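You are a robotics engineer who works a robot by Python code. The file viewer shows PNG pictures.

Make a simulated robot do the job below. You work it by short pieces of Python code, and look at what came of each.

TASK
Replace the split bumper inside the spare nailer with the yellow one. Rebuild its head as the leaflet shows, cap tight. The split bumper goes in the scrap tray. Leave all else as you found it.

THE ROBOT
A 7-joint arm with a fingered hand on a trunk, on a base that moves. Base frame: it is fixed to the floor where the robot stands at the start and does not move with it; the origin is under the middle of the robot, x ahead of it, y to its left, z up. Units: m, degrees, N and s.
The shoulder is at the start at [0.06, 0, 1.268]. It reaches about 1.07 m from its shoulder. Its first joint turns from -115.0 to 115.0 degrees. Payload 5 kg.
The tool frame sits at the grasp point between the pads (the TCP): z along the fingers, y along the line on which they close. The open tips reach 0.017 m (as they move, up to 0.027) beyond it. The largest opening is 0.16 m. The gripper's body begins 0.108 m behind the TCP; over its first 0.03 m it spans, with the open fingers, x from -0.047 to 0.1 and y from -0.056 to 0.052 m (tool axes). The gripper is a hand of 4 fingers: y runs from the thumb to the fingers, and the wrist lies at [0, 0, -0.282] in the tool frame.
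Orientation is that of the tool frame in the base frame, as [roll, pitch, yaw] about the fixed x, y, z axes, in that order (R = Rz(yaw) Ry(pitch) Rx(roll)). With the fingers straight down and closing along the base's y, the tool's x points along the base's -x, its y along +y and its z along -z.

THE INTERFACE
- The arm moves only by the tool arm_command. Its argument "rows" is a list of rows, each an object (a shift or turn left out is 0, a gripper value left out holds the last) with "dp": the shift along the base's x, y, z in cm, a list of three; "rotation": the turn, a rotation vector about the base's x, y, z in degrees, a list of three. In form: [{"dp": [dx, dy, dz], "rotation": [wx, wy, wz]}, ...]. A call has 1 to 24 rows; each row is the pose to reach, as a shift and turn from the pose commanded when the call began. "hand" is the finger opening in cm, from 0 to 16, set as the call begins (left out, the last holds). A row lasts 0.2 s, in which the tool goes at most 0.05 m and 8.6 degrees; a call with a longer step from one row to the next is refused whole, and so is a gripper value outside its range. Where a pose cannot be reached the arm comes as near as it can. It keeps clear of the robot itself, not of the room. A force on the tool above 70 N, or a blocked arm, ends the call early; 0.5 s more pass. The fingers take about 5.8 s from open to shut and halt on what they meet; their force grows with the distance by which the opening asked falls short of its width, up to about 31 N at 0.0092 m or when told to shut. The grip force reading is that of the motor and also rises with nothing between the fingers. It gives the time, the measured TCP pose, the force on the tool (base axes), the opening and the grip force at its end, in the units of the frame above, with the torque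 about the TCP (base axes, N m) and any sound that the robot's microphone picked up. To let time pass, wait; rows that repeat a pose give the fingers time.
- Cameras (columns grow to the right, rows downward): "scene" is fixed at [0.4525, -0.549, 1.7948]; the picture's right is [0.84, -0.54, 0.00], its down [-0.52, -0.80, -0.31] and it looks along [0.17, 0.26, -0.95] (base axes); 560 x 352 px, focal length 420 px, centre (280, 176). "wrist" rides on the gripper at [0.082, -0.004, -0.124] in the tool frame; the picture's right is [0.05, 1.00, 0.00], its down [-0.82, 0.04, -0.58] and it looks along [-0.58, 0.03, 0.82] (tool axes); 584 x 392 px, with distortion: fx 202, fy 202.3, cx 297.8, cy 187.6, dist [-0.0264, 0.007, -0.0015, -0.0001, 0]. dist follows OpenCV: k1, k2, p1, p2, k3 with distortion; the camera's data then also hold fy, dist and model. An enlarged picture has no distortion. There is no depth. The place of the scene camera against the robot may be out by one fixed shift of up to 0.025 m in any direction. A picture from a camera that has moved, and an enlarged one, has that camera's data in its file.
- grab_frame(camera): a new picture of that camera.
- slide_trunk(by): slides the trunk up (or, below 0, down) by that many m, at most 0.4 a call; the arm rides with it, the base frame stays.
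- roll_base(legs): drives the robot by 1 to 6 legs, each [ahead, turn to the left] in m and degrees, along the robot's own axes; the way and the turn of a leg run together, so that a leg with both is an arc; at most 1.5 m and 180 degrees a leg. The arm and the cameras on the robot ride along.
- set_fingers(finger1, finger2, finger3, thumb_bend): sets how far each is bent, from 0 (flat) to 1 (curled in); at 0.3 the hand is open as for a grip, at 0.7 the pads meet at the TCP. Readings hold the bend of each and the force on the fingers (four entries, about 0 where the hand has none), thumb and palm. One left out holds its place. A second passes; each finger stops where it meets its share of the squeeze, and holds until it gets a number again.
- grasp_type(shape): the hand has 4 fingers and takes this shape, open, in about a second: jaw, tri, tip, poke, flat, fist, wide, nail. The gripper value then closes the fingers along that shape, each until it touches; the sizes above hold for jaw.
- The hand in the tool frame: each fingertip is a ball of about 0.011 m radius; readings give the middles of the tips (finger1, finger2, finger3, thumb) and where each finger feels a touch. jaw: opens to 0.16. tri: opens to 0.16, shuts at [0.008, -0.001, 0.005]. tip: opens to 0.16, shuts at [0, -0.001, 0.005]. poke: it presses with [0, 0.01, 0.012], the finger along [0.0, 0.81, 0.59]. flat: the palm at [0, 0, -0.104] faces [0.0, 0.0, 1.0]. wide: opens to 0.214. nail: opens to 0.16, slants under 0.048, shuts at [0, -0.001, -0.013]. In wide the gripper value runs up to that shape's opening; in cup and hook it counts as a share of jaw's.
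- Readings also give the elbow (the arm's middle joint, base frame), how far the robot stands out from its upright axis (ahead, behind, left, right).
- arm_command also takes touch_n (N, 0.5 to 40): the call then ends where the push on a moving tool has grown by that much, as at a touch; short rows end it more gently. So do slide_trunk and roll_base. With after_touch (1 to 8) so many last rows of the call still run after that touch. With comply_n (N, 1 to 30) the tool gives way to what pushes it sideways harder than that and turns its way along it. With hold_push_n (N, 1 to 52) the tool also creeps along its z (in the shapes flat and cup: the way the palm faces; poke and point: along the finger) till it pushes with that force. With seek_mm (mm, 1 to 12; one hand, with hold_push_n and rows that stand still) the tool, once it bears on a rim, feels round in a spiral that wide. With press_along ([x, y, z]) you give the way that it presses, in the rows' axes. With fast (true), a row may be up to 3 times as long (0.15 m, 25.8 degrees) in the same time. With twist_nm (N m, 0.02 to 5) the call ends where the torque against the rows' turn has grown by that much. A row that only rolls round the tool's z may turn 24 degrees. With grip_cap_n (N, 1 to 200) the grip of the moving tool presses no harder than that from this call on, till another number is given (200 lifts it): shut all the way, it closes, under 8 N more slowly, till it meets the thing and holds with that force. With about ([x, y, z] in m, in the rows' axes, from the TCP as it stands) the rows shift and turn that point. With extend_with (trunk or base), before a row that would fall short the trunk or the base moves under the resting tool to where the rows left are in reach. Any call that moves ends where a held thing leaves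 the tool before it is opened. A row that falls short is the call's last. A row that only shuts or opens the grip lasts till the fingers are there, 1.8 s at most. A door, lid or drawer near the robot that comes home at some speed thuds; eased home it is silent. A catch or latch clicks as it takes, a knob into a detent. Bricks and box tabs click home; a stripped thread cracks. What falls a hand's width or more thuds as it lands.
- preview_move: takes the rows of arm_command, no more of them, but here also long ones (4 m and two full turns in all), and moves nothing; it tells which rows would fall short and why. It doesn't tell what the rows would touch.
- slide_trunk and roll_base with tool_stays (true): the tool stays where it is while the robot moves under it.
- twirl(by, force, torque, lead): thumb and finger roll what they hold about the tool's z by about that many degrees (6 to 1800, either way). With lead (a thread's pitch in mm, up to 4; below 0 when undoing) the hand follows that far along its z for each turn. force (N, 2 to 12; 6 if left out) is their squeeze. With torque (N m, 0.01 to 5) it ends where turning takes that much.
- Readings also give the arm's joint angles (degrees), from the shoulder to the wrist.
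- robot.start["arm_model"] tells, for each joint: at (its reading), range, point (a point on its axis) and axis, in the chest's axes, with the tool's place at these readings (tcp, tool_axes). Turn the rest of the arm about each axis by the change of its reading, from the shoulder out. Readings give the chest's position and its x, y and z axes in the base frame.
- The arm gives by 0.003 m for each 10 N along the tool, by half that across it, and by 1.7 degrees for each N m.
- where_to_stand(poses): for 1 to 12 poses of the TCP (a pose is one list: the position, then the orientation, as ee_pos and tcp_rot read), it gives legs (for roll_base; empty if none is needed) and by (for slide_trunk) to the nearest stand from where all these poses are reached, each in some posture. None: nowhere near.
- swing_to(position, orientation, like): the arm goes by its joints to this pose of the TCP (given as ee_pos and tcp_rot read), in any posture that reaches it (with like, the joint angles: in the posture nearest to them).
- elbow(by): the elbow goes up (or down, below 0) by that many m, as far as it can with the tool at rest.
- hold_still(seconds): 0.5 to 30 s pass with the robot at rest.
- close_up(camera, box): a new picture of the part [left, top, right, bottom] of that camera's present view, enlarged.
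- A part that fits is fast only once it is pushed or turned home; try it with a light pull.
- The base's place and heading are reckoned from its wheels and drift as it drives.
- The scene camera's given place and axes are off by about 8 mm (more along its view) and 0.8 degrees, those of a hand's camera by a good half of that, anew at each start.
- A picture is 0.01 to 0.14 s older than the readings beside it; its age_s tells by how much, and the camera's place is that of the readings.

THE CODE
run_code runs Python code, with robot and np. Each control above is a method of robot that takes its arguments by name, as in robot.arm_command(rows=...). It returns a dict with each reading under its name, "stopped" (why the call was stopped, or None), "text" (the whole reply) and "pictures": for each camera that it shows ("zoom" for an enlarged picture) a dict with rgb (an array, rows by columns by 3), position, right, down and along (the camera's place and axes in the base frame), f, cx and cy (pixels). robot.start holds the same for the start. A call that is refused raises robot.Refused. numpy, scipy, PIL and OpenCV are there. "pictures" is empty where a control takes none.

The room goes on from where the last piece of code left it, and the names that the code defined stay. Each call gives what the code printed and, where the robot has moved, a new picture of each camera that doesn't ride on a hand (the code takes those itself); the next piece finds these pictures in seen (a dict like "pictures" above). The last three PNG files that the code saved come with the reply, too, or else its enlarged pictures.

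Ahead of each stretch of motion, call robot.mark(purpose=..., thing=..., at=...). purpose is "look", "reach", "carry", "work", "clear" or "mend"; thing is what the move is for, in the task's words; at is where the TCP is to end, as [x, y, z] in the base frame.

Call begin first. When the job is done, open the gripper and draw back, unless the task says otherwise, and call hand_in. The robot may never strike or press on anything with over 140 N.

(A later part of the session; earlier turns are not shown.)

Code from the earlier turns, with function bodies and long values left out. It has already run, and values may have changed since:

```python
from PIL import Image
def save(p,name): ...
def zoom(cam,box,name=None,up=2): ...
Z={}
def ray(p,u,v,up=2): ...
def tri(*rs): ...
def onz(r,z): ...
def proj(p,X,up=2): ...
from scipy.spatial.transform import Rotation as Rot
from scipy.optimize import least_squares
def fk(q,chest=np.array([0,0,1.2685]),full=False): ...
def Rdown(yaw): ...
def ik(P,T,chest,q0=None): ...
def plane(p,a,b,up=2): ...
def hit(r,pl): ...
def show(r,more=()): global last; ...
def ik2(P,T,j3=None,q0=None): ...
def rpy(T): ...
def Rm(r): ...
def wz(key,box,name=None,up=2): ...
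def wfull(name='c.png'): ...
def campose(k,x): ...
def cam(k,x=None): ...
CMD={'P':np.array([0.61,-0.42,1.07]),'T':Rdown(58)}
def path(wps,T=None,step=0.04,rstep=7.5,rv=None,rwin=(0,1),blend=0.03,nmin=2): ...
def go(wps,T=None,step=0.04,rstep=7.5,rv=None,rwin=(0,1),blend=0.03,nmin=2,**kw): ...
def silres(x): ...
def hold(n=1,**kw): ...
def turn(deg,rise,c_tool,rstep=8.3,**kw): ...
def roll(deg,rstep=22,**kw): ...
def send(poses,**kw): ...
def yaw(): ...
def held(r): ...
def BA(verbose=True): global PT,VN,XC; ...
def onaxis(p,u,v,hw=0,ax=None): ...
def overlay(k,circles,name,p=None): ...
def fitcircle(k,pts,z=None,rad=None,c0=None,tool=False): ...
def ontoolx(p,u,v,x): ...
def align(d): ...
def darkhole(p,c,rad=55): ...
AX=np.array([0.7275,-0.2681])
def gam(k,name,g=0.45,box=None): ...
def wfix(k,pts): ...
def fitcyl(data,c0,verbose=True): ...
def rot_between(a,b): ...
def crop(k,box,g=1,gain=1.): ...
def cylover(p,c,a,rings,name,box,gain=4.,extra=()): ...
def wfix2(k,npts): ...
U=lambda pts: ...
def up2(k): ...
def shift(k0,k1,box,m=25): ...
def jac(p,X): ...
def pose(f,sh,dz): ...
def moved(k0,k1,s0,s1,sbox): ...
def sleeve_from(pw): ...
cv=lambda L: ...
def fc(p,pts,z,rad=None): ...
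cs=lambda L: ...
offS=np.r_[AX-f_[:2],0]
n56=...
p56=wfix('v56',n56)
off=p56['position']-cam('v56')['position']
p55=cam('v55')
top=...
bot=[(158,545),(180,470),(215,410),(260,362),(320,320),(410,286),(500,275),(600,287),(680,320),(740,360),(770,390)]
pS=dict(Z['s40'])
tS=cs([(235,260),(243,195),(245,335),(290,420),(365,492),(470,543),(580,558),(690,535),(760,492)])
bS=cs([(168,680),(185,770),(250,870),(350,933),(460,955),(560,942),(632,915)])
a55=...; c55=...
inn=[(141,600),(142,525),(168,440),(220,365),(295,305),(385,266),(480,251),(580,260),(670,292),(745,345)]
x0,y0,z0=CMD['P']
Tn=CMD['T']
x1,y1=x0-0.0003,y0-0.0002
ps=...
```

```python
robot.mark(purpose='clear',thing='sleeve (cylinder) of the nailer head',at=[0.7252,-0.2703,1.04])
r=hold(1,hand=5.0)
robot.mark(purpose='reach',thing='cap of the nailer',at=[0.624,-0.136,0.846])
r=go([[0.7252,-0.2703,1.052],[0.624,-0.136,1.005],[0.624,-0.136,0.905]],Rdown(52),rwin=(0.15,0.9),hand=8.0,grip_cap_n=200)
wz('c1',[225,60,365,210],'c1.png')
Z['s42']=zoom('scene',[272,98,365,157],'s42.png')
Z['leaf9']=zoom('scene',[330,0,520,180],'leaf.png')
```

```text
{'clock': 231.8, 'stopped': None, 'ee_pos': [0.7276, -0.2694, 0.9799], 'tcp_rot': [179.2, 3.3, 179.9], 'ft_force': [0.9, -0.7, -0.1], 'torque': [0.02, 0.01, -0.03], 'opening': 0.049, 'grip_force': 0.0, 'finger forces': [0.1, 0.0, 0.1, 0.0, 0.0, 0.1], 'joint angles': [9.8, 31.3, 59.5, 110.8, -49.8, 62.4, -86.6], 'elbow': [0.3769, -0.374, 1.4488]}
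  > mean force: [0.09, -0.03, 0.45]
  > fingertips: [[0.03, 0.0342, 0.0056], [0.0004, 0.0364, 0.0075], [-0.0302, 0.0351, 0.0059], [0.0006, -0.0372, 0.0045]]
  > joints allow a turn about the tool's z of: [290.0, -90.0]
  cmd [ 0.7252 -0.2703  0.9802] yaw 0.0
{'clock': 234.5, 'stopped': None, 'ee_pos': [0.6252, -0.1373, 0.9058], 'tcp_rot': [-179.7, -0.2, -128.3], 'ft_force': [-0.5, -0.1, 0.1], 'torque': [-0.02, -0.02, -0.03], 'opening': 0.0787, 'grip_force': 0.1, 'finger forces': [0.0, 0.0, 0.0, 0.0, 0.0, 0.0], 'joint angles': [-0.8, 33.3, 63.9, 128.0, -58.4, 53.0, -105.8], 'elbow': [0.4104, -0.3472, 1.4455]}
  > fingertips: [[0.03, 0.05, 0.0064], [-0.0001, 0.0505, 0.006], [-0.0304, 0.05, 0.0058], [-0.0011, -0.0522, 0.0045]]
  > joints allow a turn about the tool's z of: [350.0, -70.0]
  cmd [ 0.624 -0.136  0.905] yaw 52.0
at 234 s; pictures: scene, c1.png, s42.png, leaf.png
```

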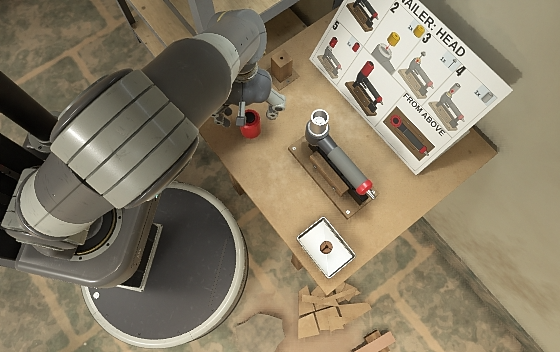

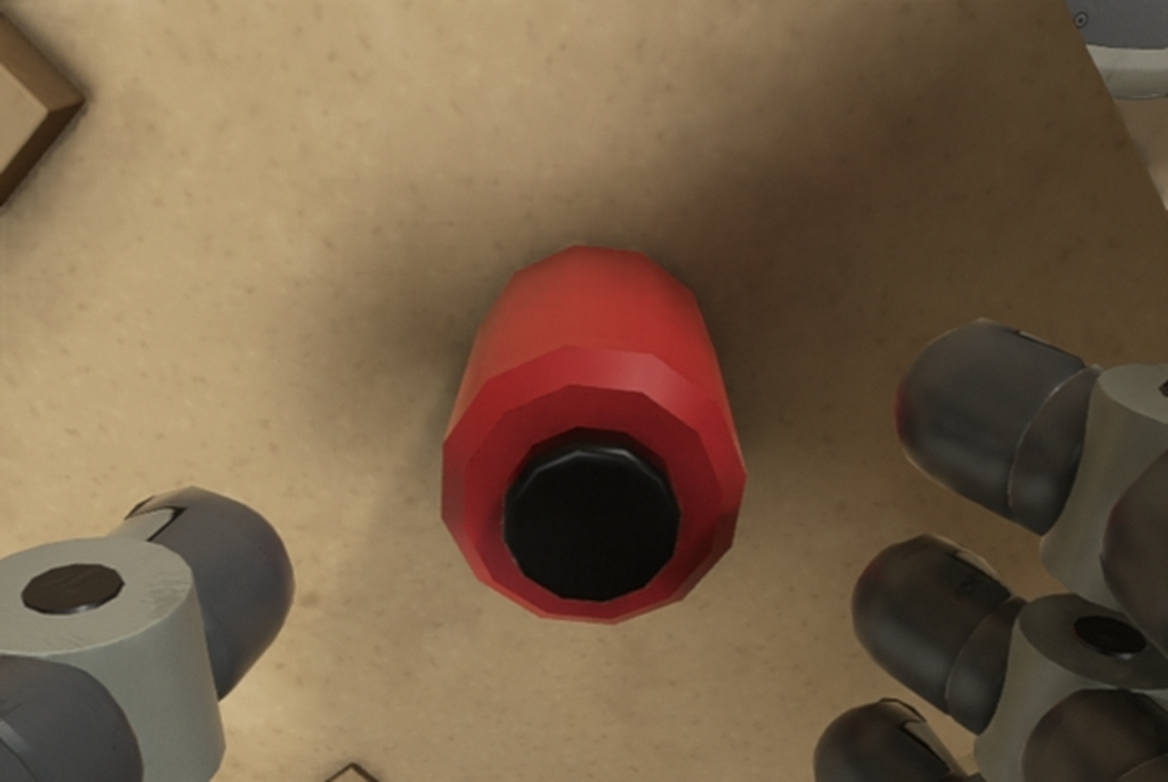

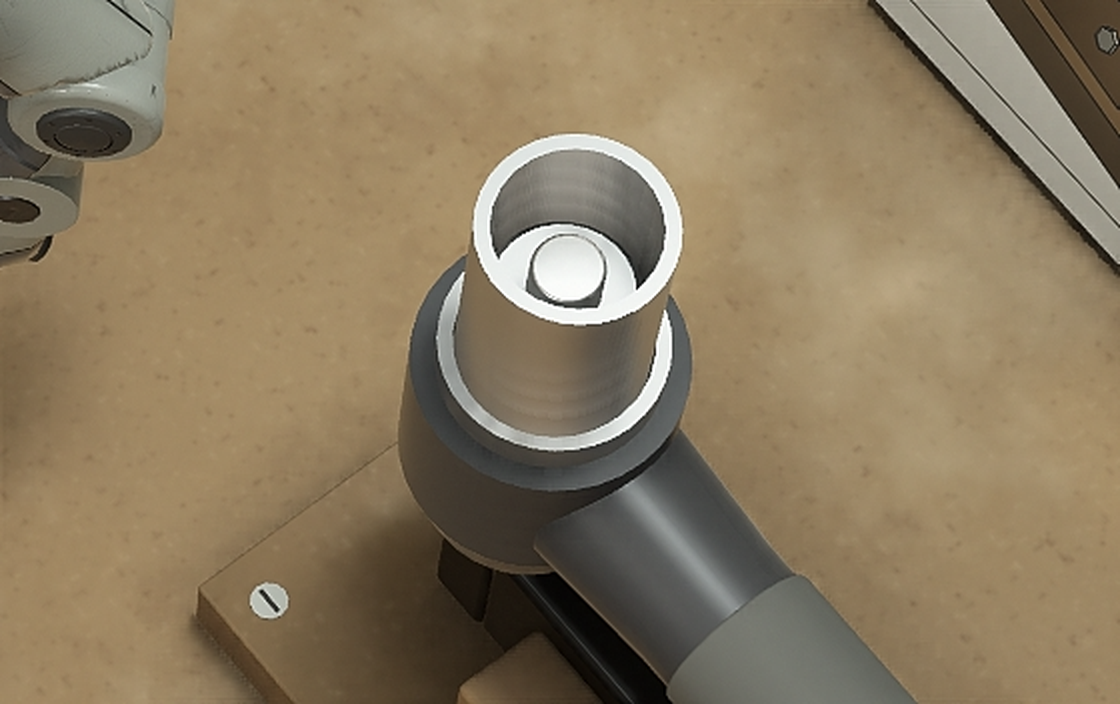

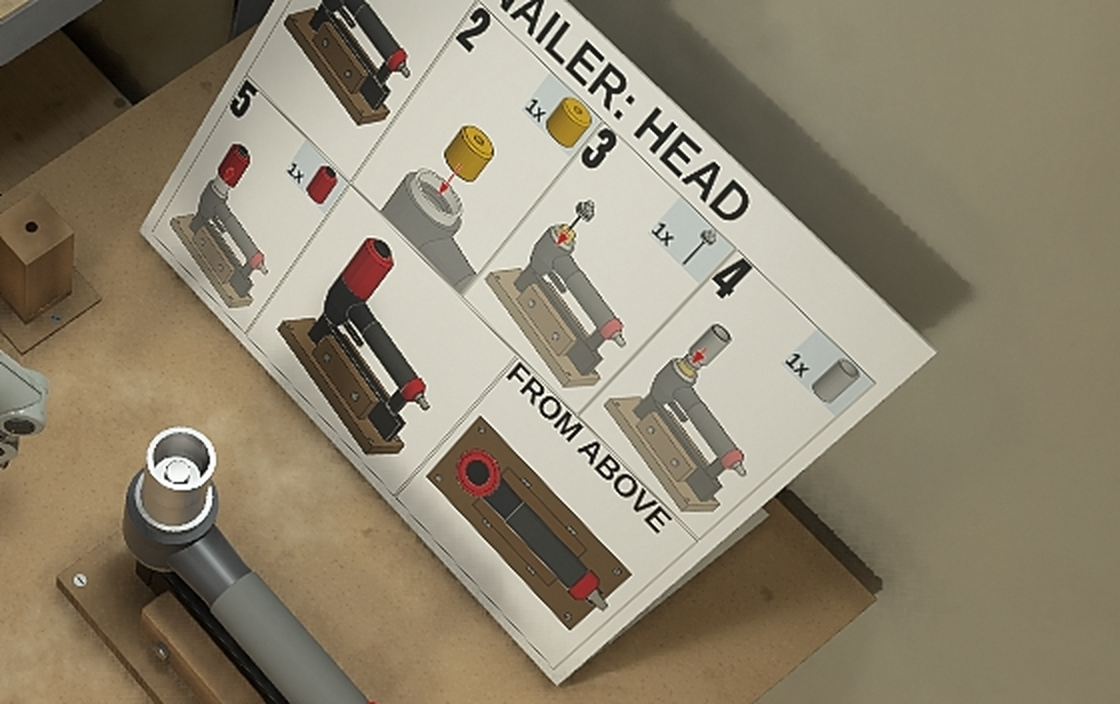

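```python
same=[k for k in Z if abs(Z[k]['cx']-Z['s42']['cx'])<0.5 and abs(Z[k]['cy']-Z['s42']['cy'])<0.5]
print(same)
A=crop(same[0],(430,100,730,500)).resize((600,800),Image.LANCZOS);B=crop('s42',(430,100,730,500)).resize((600,800),Image.LANCZOS)
im=Image.new('RGB',(1200,800));im.paste(A,(0,0));im.paste(B,(600,0));im.save('a.png')
sh=[(443,444),(487,378),(568,345),(655,353),(722,405),(745,476),(733,547),(684,600),(613,624),(540,616),(476,578),(441,516)]
bt=[(515,272),(575,245),(642,252),(696,295)]
blk=[(507,500),(530,464),(575,446),(625,449),(664,478),(678,520),(670,560),(640,589),(600,600),(555,595),(521,572),(504,538)]
print(fitcircle('c1',sh,rad=0.0268,c0=0.86),fitcircle('c1',bt,z=0.797),fitcircle('c1',blk,z=0.8715))
for z in (0.858,0.86,0.862,0.864):print(fitcircle('c1',sh,z=z))
Z['s43']=zoom('scene',[205,90,298,149],'s43.png')
```

```text
['s5', 's7', 's9', 's10', 's_old', 's15', 's16', 's18', 's19', 's20', 's21', 's22', 's23', 's24', 's25', 's26', 's27', 's28', 's29', 's30', 's33', 's34', 's38', 's39', 's40', 's41', 's42']
{'c': array([ 0.626 , -0.1336,  0.8601]), 'r': 0.0268, 'rms': 0.00019, 'rel': array([ 0.0008,  0.0037, -0.0457])} {'c': array([ 0.6263, -0.1331,  0.797 ]), 'r': 0.0273, 'rms': 4e-05, 'rel': array([ 0.0011,  0.0042, -0.1088])} {'c': array([ 0.6261, -0.1338,  0.8715]), 'r': 0.0145, 'rms': 0.00015, 'rel': array([ 0.0009,  0.0035, -0.0343])}
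{'c': array([ 0.6266, -0.1328,  0.858 ]), 'r': 0.0271, 'rms': 0.00019, 'rel': array([ 0.0014,  0.0045, -0.0478])}
{'c': array([ 0.6261, -0.1336,  0.86  ]), 'r': 0.0268, 'rms': 0.00019, 'rel': array([ 0.0009,  0.0037, -0.0458])}
{'c': array([ 0.6255, -0.1344,  0.862 ]), 'r': 0.0265, 'rms': 0.00019, 'rel': array([ 0.0003,  0.0029, -0.0438])}
{'c': array([ 0.6249, -0.1352,  0.864 ]), 'r': 0.0262, 'rms': 0.00019, 'rel': array([-0.0003,  0.0021, -0.0418])}
at 234 s; pictures: a.png, s43.png
```

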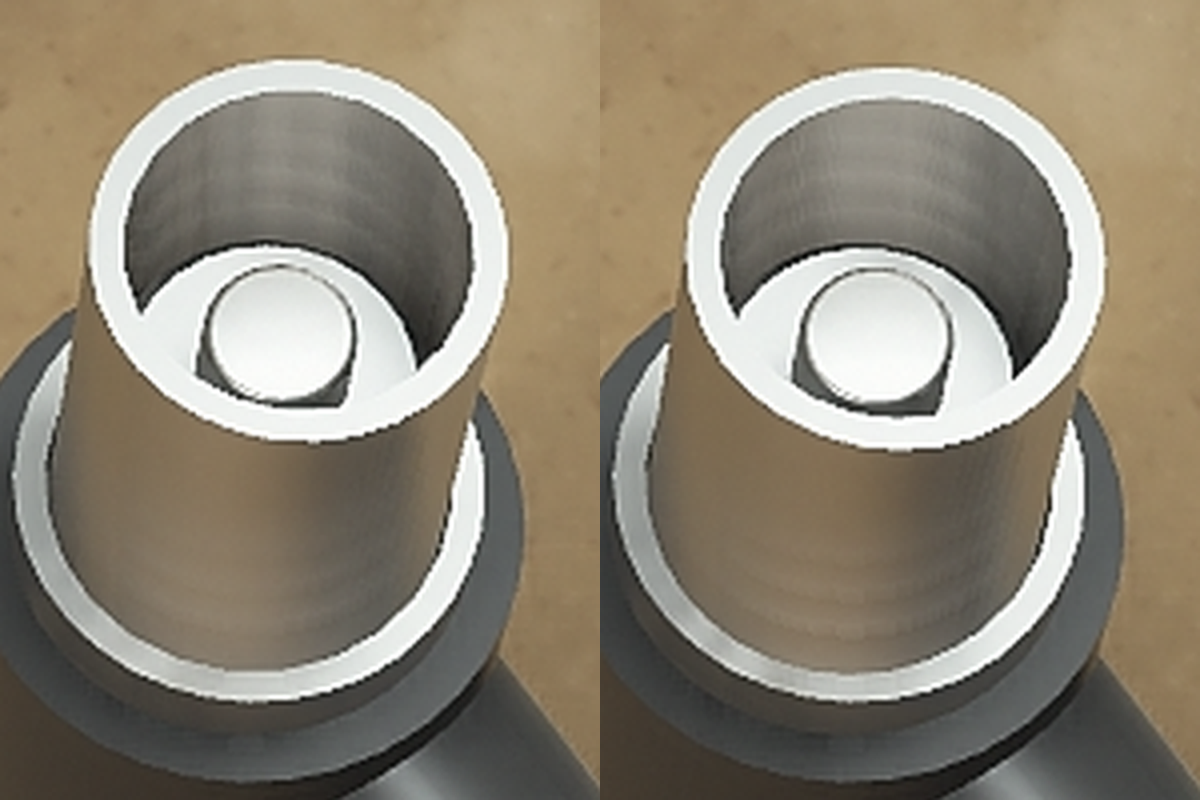

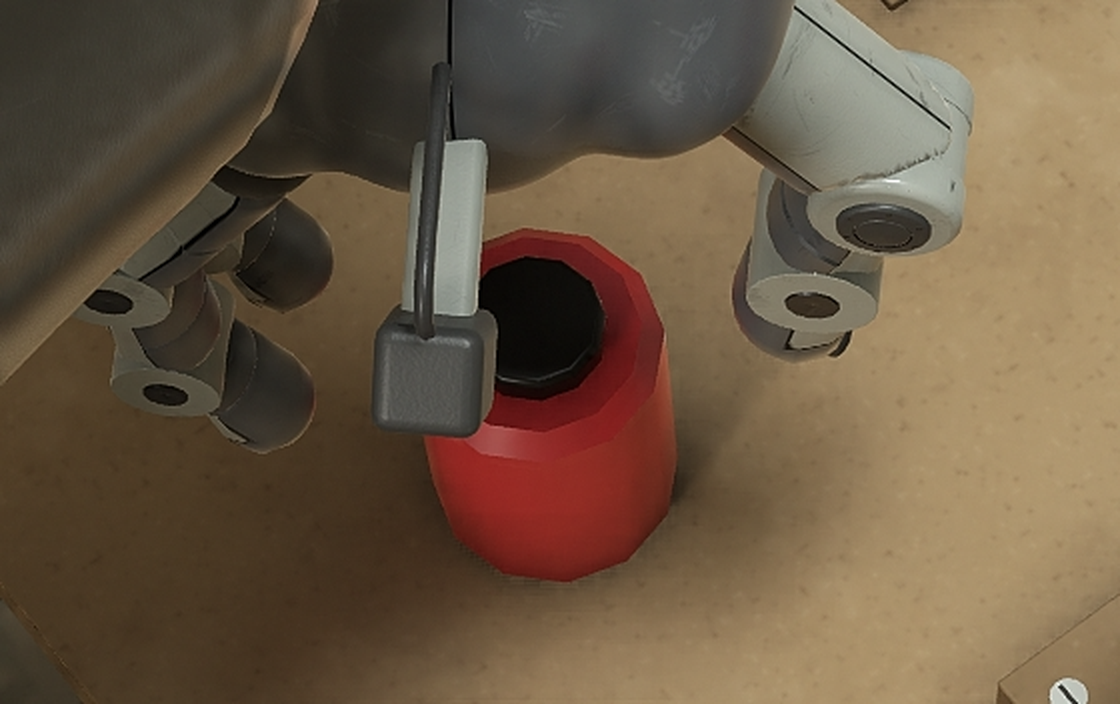

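```python
r=go([[0.6245,-0.1326,0.885],[0.6245,-0.1326,0.846]],step=0.02,hand=7.0)
r=hold(1,hand=0)
wz('c2',[225,90,365,240],'c2.png')
Z['s44']=zoom('scene',[205,90,298,149],'s44.png')
```

```text
{'clock': 235.8, 'stopped': None, 'ee_pos': [0.6261, -0.1324, 0.8455], 'tcp_rot': [-179.7, -0.2, -128.3], 'ft_force': [0.1, 0.0, 0.9], 'torque': [-0.02, 0.04, 0.0], 'opening': 0.0696, 'grip_force': 0.0, 'finger forces': [0.1, 0.1, 0.1, 0.0, 0.1, 0.0], 'joint angles': [-9.2, 39.2, 54.3, 128.5, -66.1, 46.3, -95.9], 'elbow': [0.4557, -0.3396, 1.4169]}
  > fingertips: [[0.0308, 0.0464, 0.0055], [0.0002, 0.0445, 0.006], [-0.0304, 0.0444, 0.006], [-0.0002, -0.0482, 0.0044]]
  > joints allow a turn about the tool's z of: [360.0, -80.0]
  cmd [ 0.6245 -0.1326  0.846 ] yaw 52.0
{'clock': 238.9, 'stopped': None, 'ee_pos': [0.6264, -0.1322, 0.8455], 'tcp_rot': [-179.7, -0.2, -128.3], 'ft_force': [0.3, 1.1, -0.7], 'torque': [0.02, 0.01, -0.06], 'opening': 0.0352, 'grip_force': 22.1, 'finger forces': [7.0, 6.6, 7.7, 0.1, 19.6, 0.0], 'joint angles': [-9.2, 39.2, 54.3, 128.5, -66.1, 46.3, -95.8], 'elbow': [0.4557, -0.3396, 1.4169]}
  > mean force: [0.19, -0.1, 0.08]
  > fingertips: [[0.0306, 0.0193, 0.0058], [0.0006, 0.034, 0.0063], [-0.03, 0.0099, 0.0056], [-0.0005, -0.0354, 0.0028]]
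  > touch: [[0.025, 0.0151, 0.0054], [0.0, 0.0257, 0.0064], [-0.0227, 0.0056, 0.0061], [-0.001, -0.0249, 0.0042]]
  > joints allow a turn about the tool's z of: [360.0, -80.0]
  cmd [ 0.6245 -0.1326  0.846 ] yaw 52.0
at 239 s; pictures: scene, c2.png, s44.png
```

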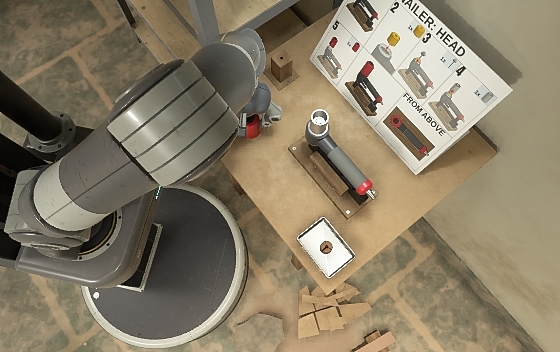

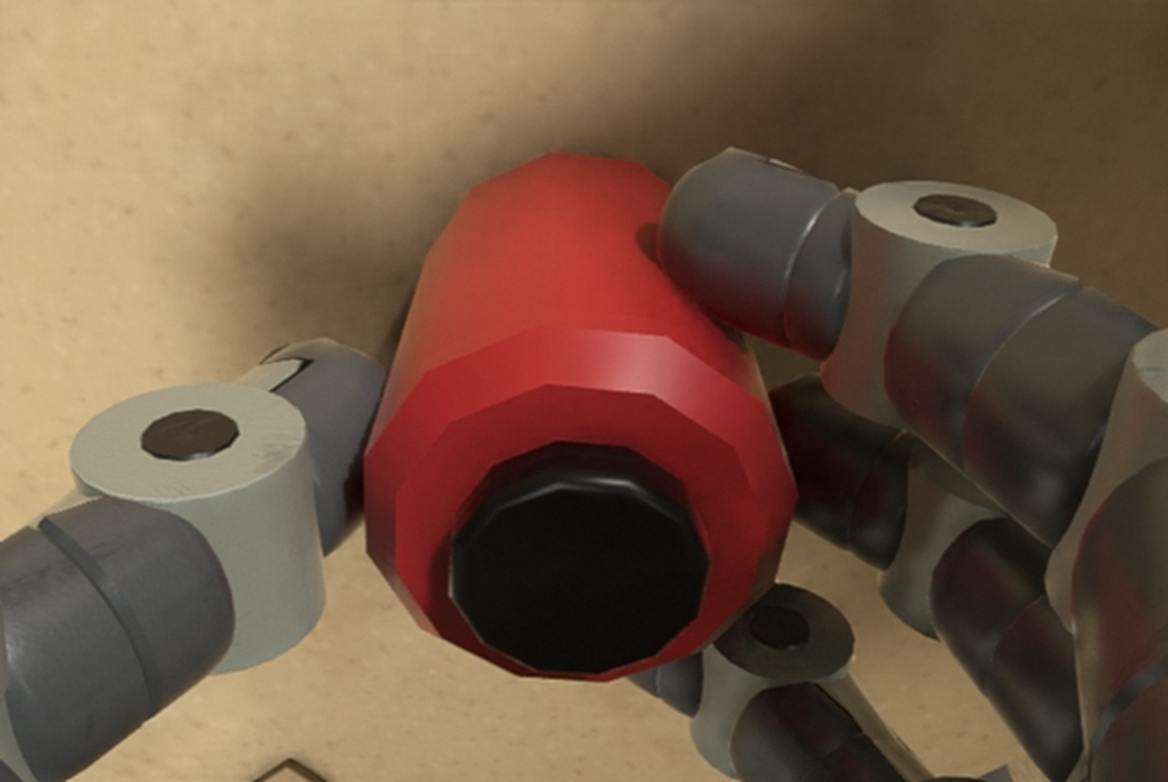

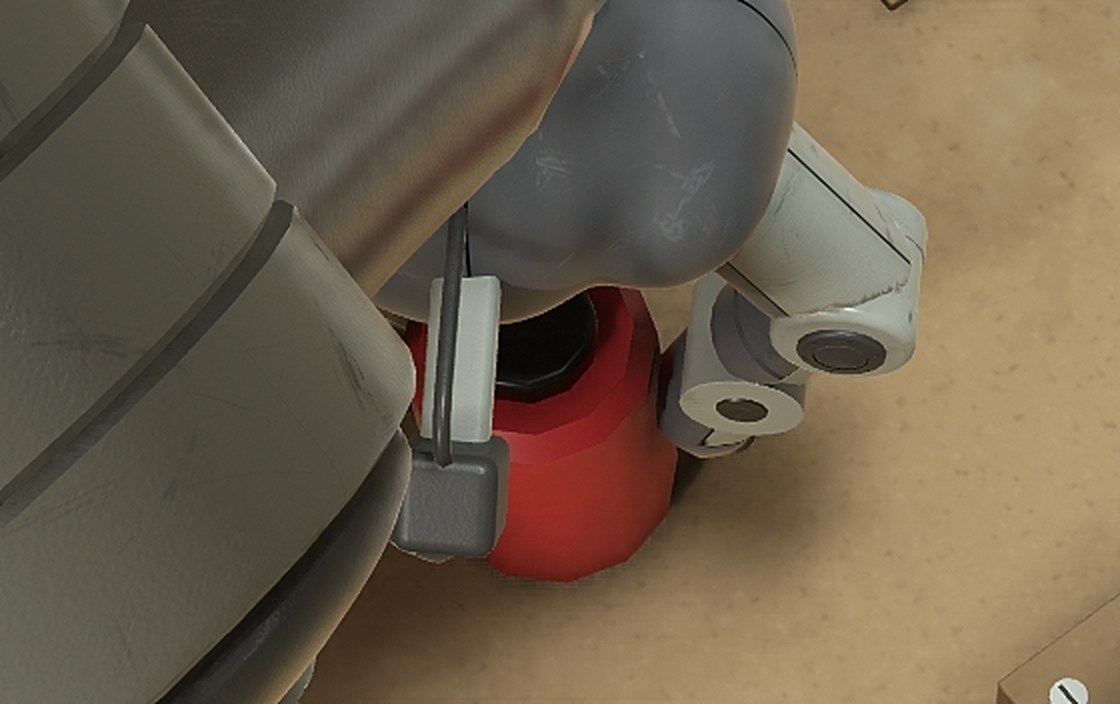

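```python
robot.mark(purpose='carry',thing='cap of the nailer',at=[0.7262,-0.2682,0.989])
r=go([[0.6245,-0.1326,1.0],[0.7262,-0.2682,1.095],[0.7262,-0.2682,1.052]],Rdown(72),rwin=(0.15,0.85),step=0.035,blend=0.05)
wz('c3',[225,70,365,230],'c3.png')
Z['s45']=zoom('scene',[272,85,365,150],'s45.png')
```

```text
{'clock': 241.7, 'stopped': None, 'ee_pos': [0.7274, -0.268, 1.0501], 'tcp_rot': [-179.8, 0.2, -108.0], 'ft_force': [0.5, -0.7, -0.9], 'torque': [0.0, 0.05, 0.0], 'opening': 0.0338, 'grip_force': 30.4, 'finger forces': [10.0, 9.6, 9.8, 0.0, 27.9, 0.1], 'joint angles': [16.0, 34.8, 73.3, 103.4, -59.1, 82.0, -162.6], 'elbow': [0.3652, -0.398, 1.4402]}
  > fingertips: [[0.0306, 0.0193, 0.0058], [0.0006, 0.034, 0.0063], [-0.0301, 0.009, 0.0063], [-0.0005, -0.0354, 0.0028]]
  > touch: [[0.0243, 0.0144, 0.0064], [0.0008, 0.0262, 0.0056], [-0.0234, 0.0058, 0.006], [-0.0005, -0.0242, 0.005]]
  > joints allow a turn about the tool's z of: [360.0, -10.0]
  cmd [ 0.7262 -0.2682  1.052 ] yaw 72.0
at 242 s; pictures: scene, c3.png, s45.png
```

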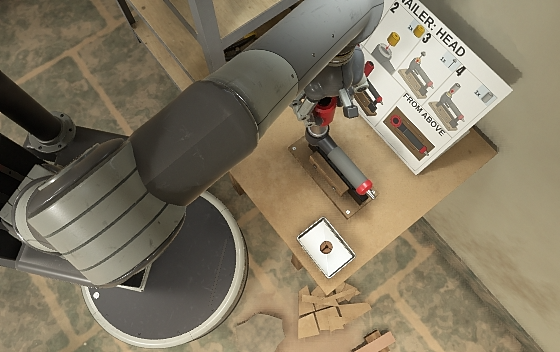

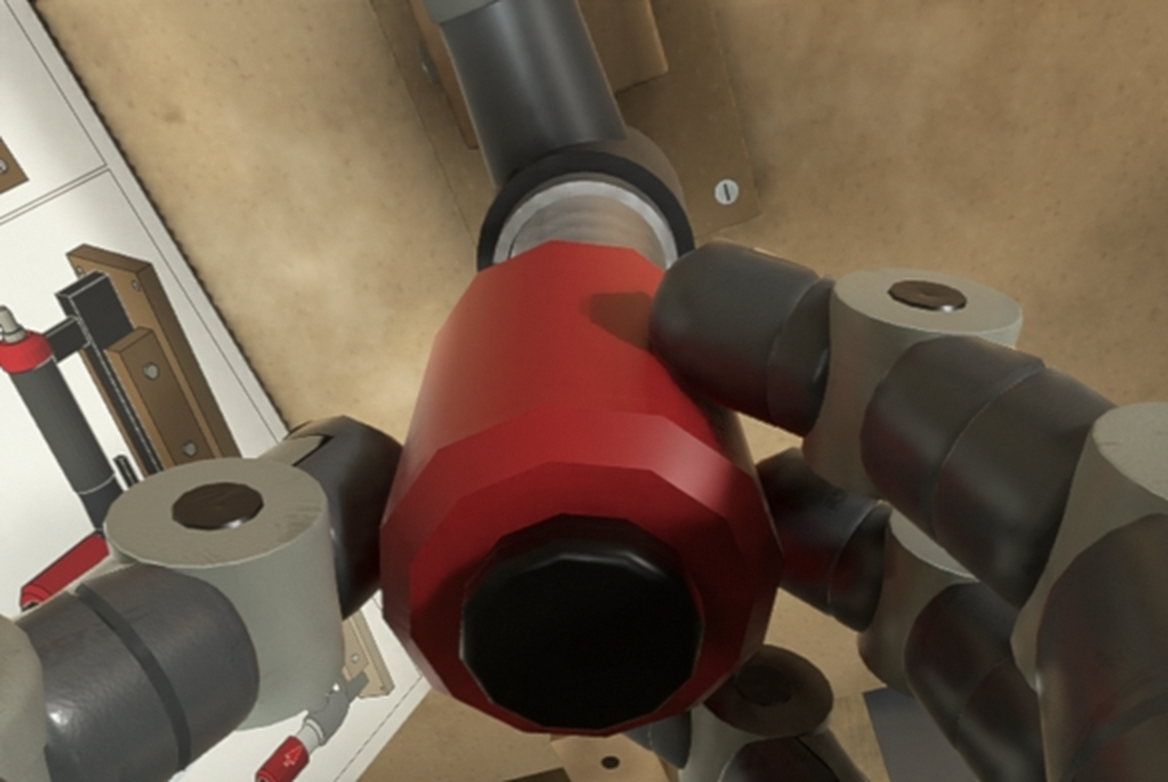

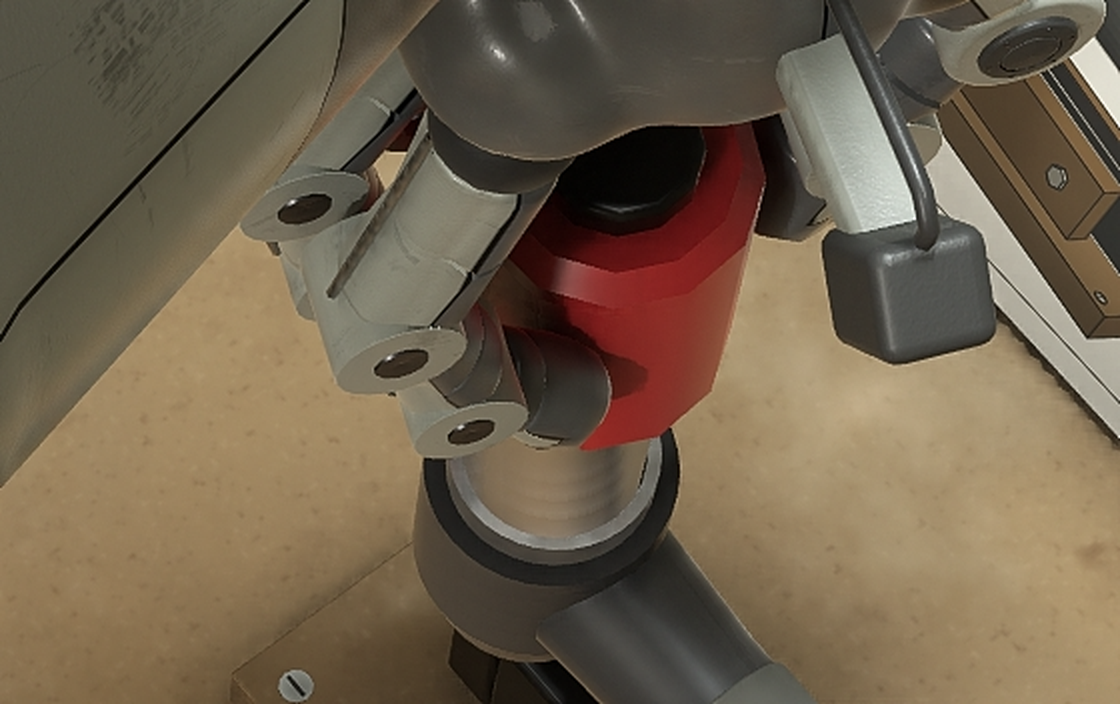

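```python
crop('c1',(420,230,770,640),0.7,1.3).resize((1050,1230),Image.LANCZOS).save('a.png')
crop('c3',(360,130,810,750),0.6,1.5).resize((900,1240),Image.LANCZOS).save('b.png')
crop('s45',(400,100,800,600),0.6,1.6).resize((1000,1250),Image.LANCZOS).save('c.png')
```

```text
at 242 s; pictures: a.png, b.png, c.png
```

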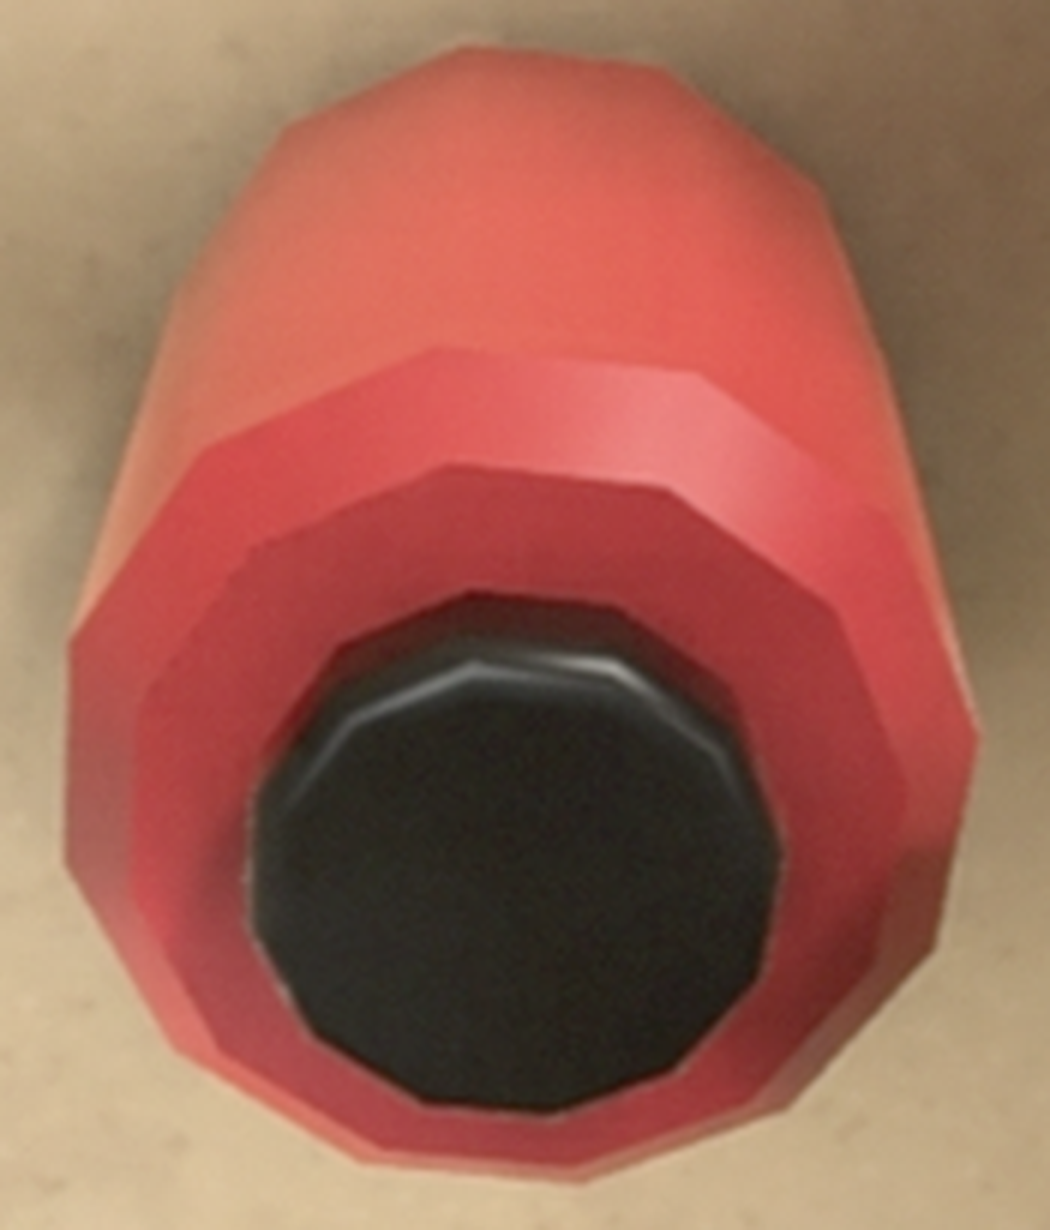

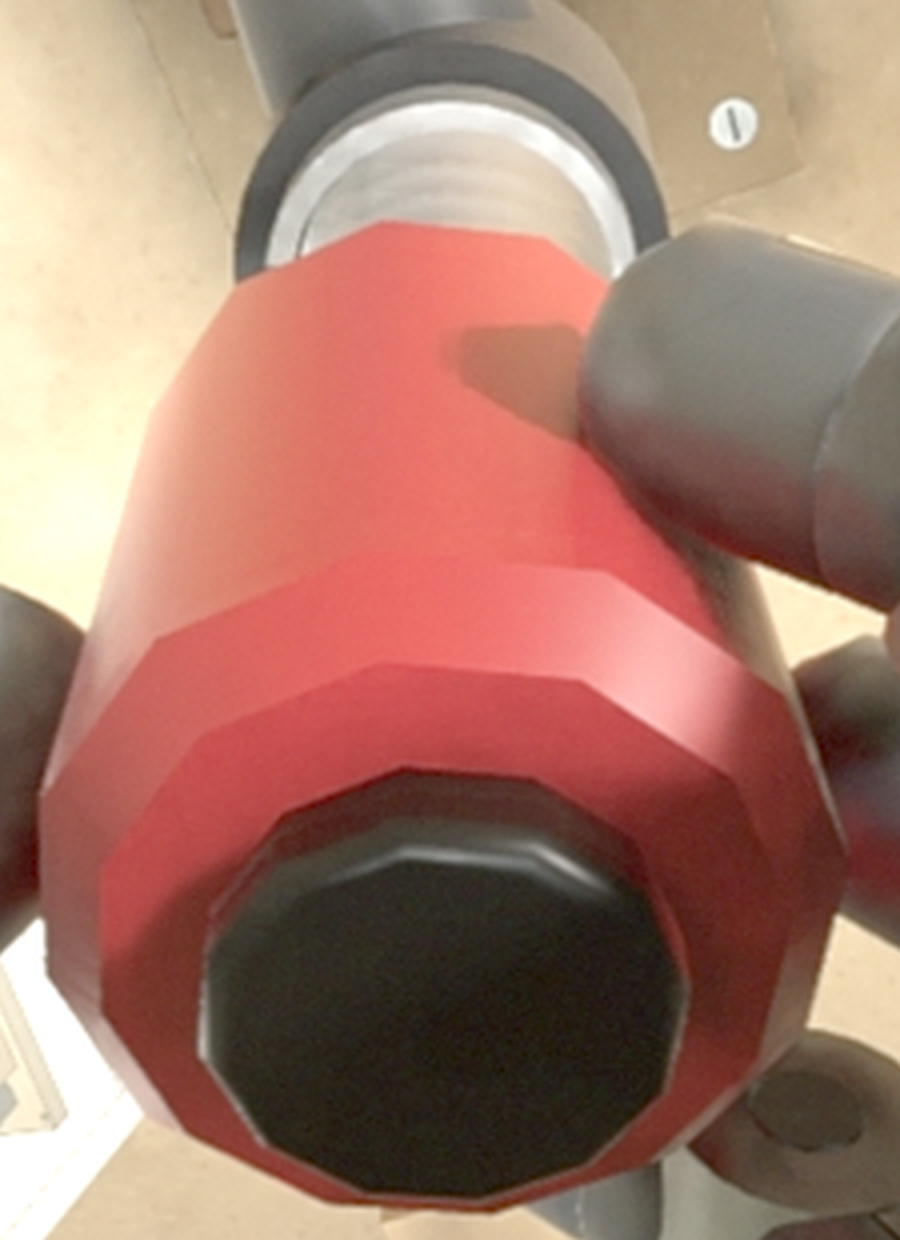

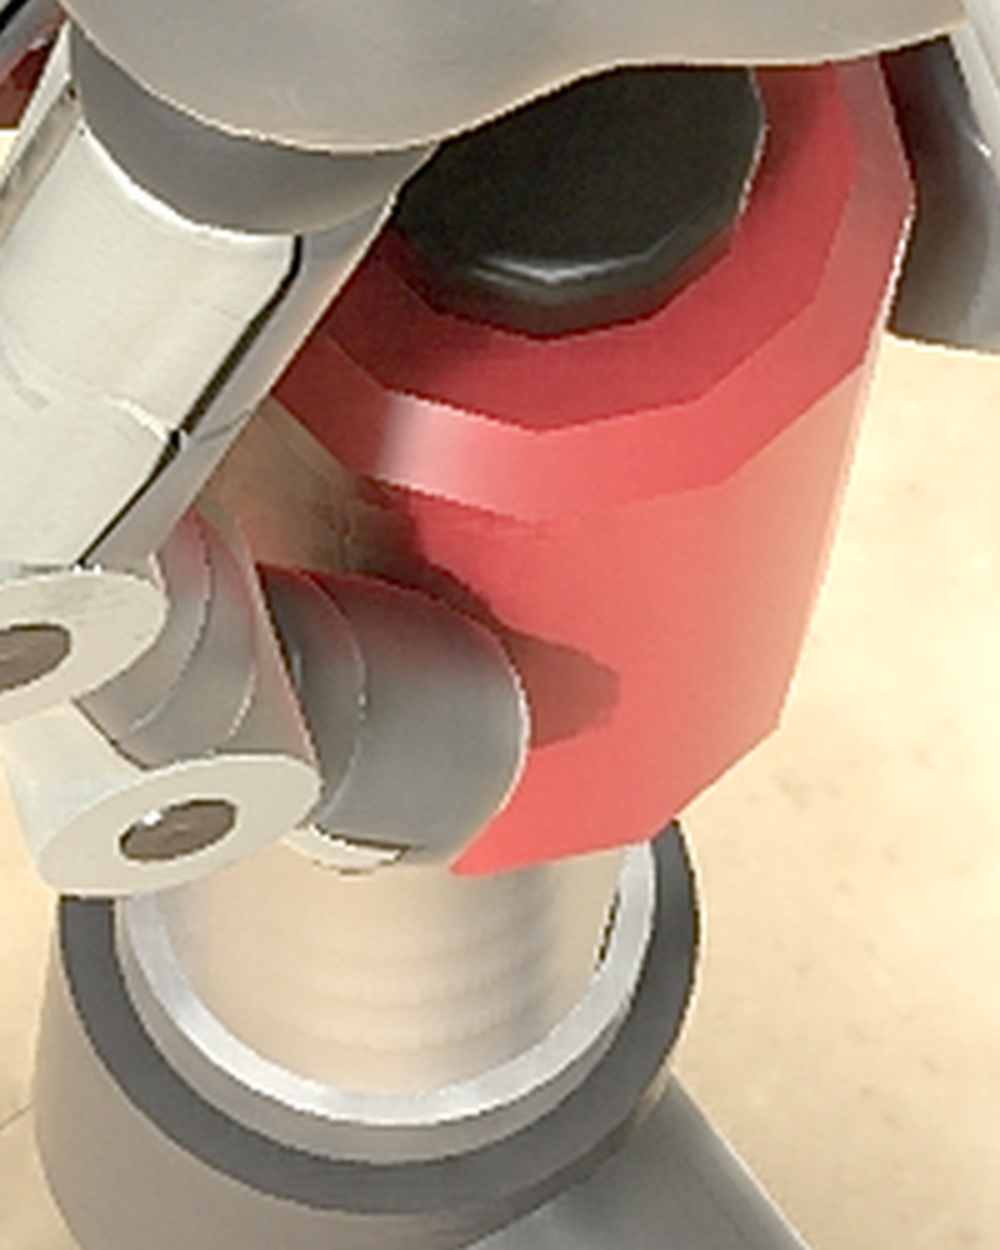

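```python
def cvt(D,x0,y0,s): return {k:(x0+u/s-.5,y0+v/s-.5) for k,(u,v) in D.items()}
o1=cvt({('b',0):(175,292),('b',1):(282,130),('b',2):(463,45),('b',3):(665,66),('b',4):(822,187),
('s',0):(70,642),('s',1):(204,450),('s',2):(440,346),('s',3):(700,372),('s',4):(903,520),('s',5):(979,737),('s',6):(936,950),('s',7):(790,1108),('s',8):(584,1184),('s',9):(360,1163),('s',10):(172,1048),('s',11):(66,866),
('u',0):(140,705),('u',1):(252,548),('u',2):(450,461),('u',3):(667,485),('u',4):(838,608),('u',5):(906,790),
('k',1):(340,647),('k',2):(472,590),('k',3):(618,605),('k',4):(730,685)},420,230,3)
o3=cvt({('b',0):(152,415),('b',1):(235,287),('b',2):(382,221),('b',3):(546,238),
('s',0):(42,802),('s',1):(158,638),('s',2):(370,552),('s',3):(606,572),('s',4):(783,695),('s',5):(847,868),('s',11):(47,975),('s',8):(495,1212),('s',9):(322,1201),
('u',0):(101,869),('u',1):(198,737),('u',2):(380,662),('u',3):(580,680),('u',4):(733,782),('u',11):(101,1012),
('k',1):(278,818),('k',2):(403,767),('k',3):(536,779),('k',4):(640,845)},360,130,2)
os_=cvt({('b',1):(779,726),('b',2):(648,839),('b',3):(470,878),
('s',0):(913,195),('s',1):(865,363),('s',2):(727,480),('s',3):(540,522),('s',4):(362,476),
('u',0):(857,160),('u',1):(815,300),('u',2):(700,398),('u',3):(545,433),('u',4):(393,392),
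('k',1):(728,250),('k',2):(650,317),('k',3):(545,340),('k',4):(443,312)},400,100,2.5)
def capv(ring,k,M,ph):
    r_,h=M[ring];t=ph-np.radians(30*k);return np.array([r_*np.cos(t),r_*np.sin(t),h])
def mk(x): return {'b':(0.027,0),'s':(0.027,x[0]),'u':(x[1],x[2]),'k':(x[3],x[2])}
def capres(p,obs,M,cb,tilt,ph):
    R=Rot.from_rotvec([tilt[0],tilt[1],0]).as_matrix()
    X=np.array([cb+R@capv(r_,k,M,ph) for r_,k in obs]);return (np.array(proj(p,X))-np.array(list(obs.values()))).ravel()
p1=cam('c1')
s=least_squares(lambda x:capres(p1,o1,mk(x[:4]),x[4:7],(0,0),x[7]),[0.063,0.022,0.068,0.0145,0.626,-0.133,0.797,np.radians(300)],x_scale=[.001]*7+[.05])
print(s.x.round(4),np.std(s.fun));MC=mk(s.x[:4]);ph1=s.x[7]
s=least_squares(lambda x:capres(p1,o1,MC,x[:3],x[3:5],x[5]),[*s.x[4:7],0,0,ph1],x_scale=[.001]*3+[.05]*3);print(s.x.round(4),np.std(s.fun))
n3=list(cvt(dict(enumerate([(267,258),(280,205),(315,153),(375,113),(450,100),(520,113),(580,150),(620,200),(636,255)])),360,130,2).values())
p3=wfix('c3',n3);pS=dict(Z['s45']);pS['position']=np.array(pS['position'])+offS
print(fc(pS,list(cvt(dict(enumerate([(128,905),(150,985),(210,1065),(300,1112),(400,1126),(500,1105),(590,1045),(642,960),(655,870)])),400,100,2.5).values()),0.942))
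for nm,fn in (('wrist',lambda x:capres(p3,o3,MC,x[:3],x[3:5],x[5])),('both',lambda x:np.r_[capres(p3,o3,MC,x[:3],x[3:5],x[5]),capres(pS,os_,MC,x[:3],x[3:5],x[5])])):
    s=least_squares(fn,[*AX,1.002,0,0,ph1+0.35],x_scale=[.001]*3+[.05]*3);print(nm,s.x[:3].round(4),np.degrees(s.x[3:]).round(2),np.std(s.fun))
```

```text
[ 0.063   0.0223  0.0681  0.0152  0.6265 -0.1332  0.796   5.2992] 0.6396837372569532
[ 0.6265 -0.1333  0.7959 -0.0018 -0.0004  5.2987] 0.6188505778813059
neck r 0.0222 off [0.     0.0011 0.    ]
(array([ 0.7279, -0.2683,  0.0218]), np.float64(0.00019))
wrist [ 0.7278 -0.2694  1.0047] [ -0.1   -1.67 323.84] 1.3696893851029661
both [ 0.7272 -0.2705  1.0068] [  0.39  -1.62 324.25] 2.9288830936531345
at 242 s; pictures: none, as the robot has not moved
```

```python
Tn=Rot.from_rotvec([0,1.65,0],degrees=True).as_matrix()@CMD['T']
xy=CMD['P'][:2]+[0.0012,0.0013]
r=go([[*xy,1.042],[*xy,0.996]],Tn,rwin=(0,0.2),step=0.005,blend=0.004,touch_n=4)
wz('c4',[225,70,365,230],'c4.png')
Z['s46']=zoom('scene',[272,98,365,157],'s46.png')
wz('c5',[260,100,335,150],'c5.png')
```

```text
{'clock': 244.7, 'stopped': None, 'ee_pos': [0.7284, -0.2664, 0.9931], 'tcp_rot': [178.6, -0.6, -108.0], 'ft_force': [0.3, -0.1, -1.5], 'torque': [0.0, 0.01, 0.05], 'opening': 0.0338, 'grip_force': 30.6, 'finger forces': [9.8, 10.7, 9.4, 0.0, 28.1, 0.0], 'joint angles': [11.8, 39.8, 68.8, 105.4, -62.8, 78.0, -157.4], 'elbow': [0.3983, -0.4103, 1.4191]}
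  > fingertips: [[0.0306, 0.0193, 0.0058], [0.0006, 0.034, 0.0063], [-0.0296, 0.0108, 0.0049], [-0.0005, -0.0354, 0.0028]]
  > touch: [[0.0239, 0.0149, 0.0067], [0.0008, 0.0268, 0.0058], [-0.0234, 0.0059, 0.0066], [-0.0011, -0.0256, 0.004]]
  > joints allow a turn about the tool's z of: [360.0, -20.0]
  cmd [ 0.7274 -0.2669  0.996 ] yaw 72.0
at 245 s; pictures: scene, c4.png, s46.png, c5.png
```

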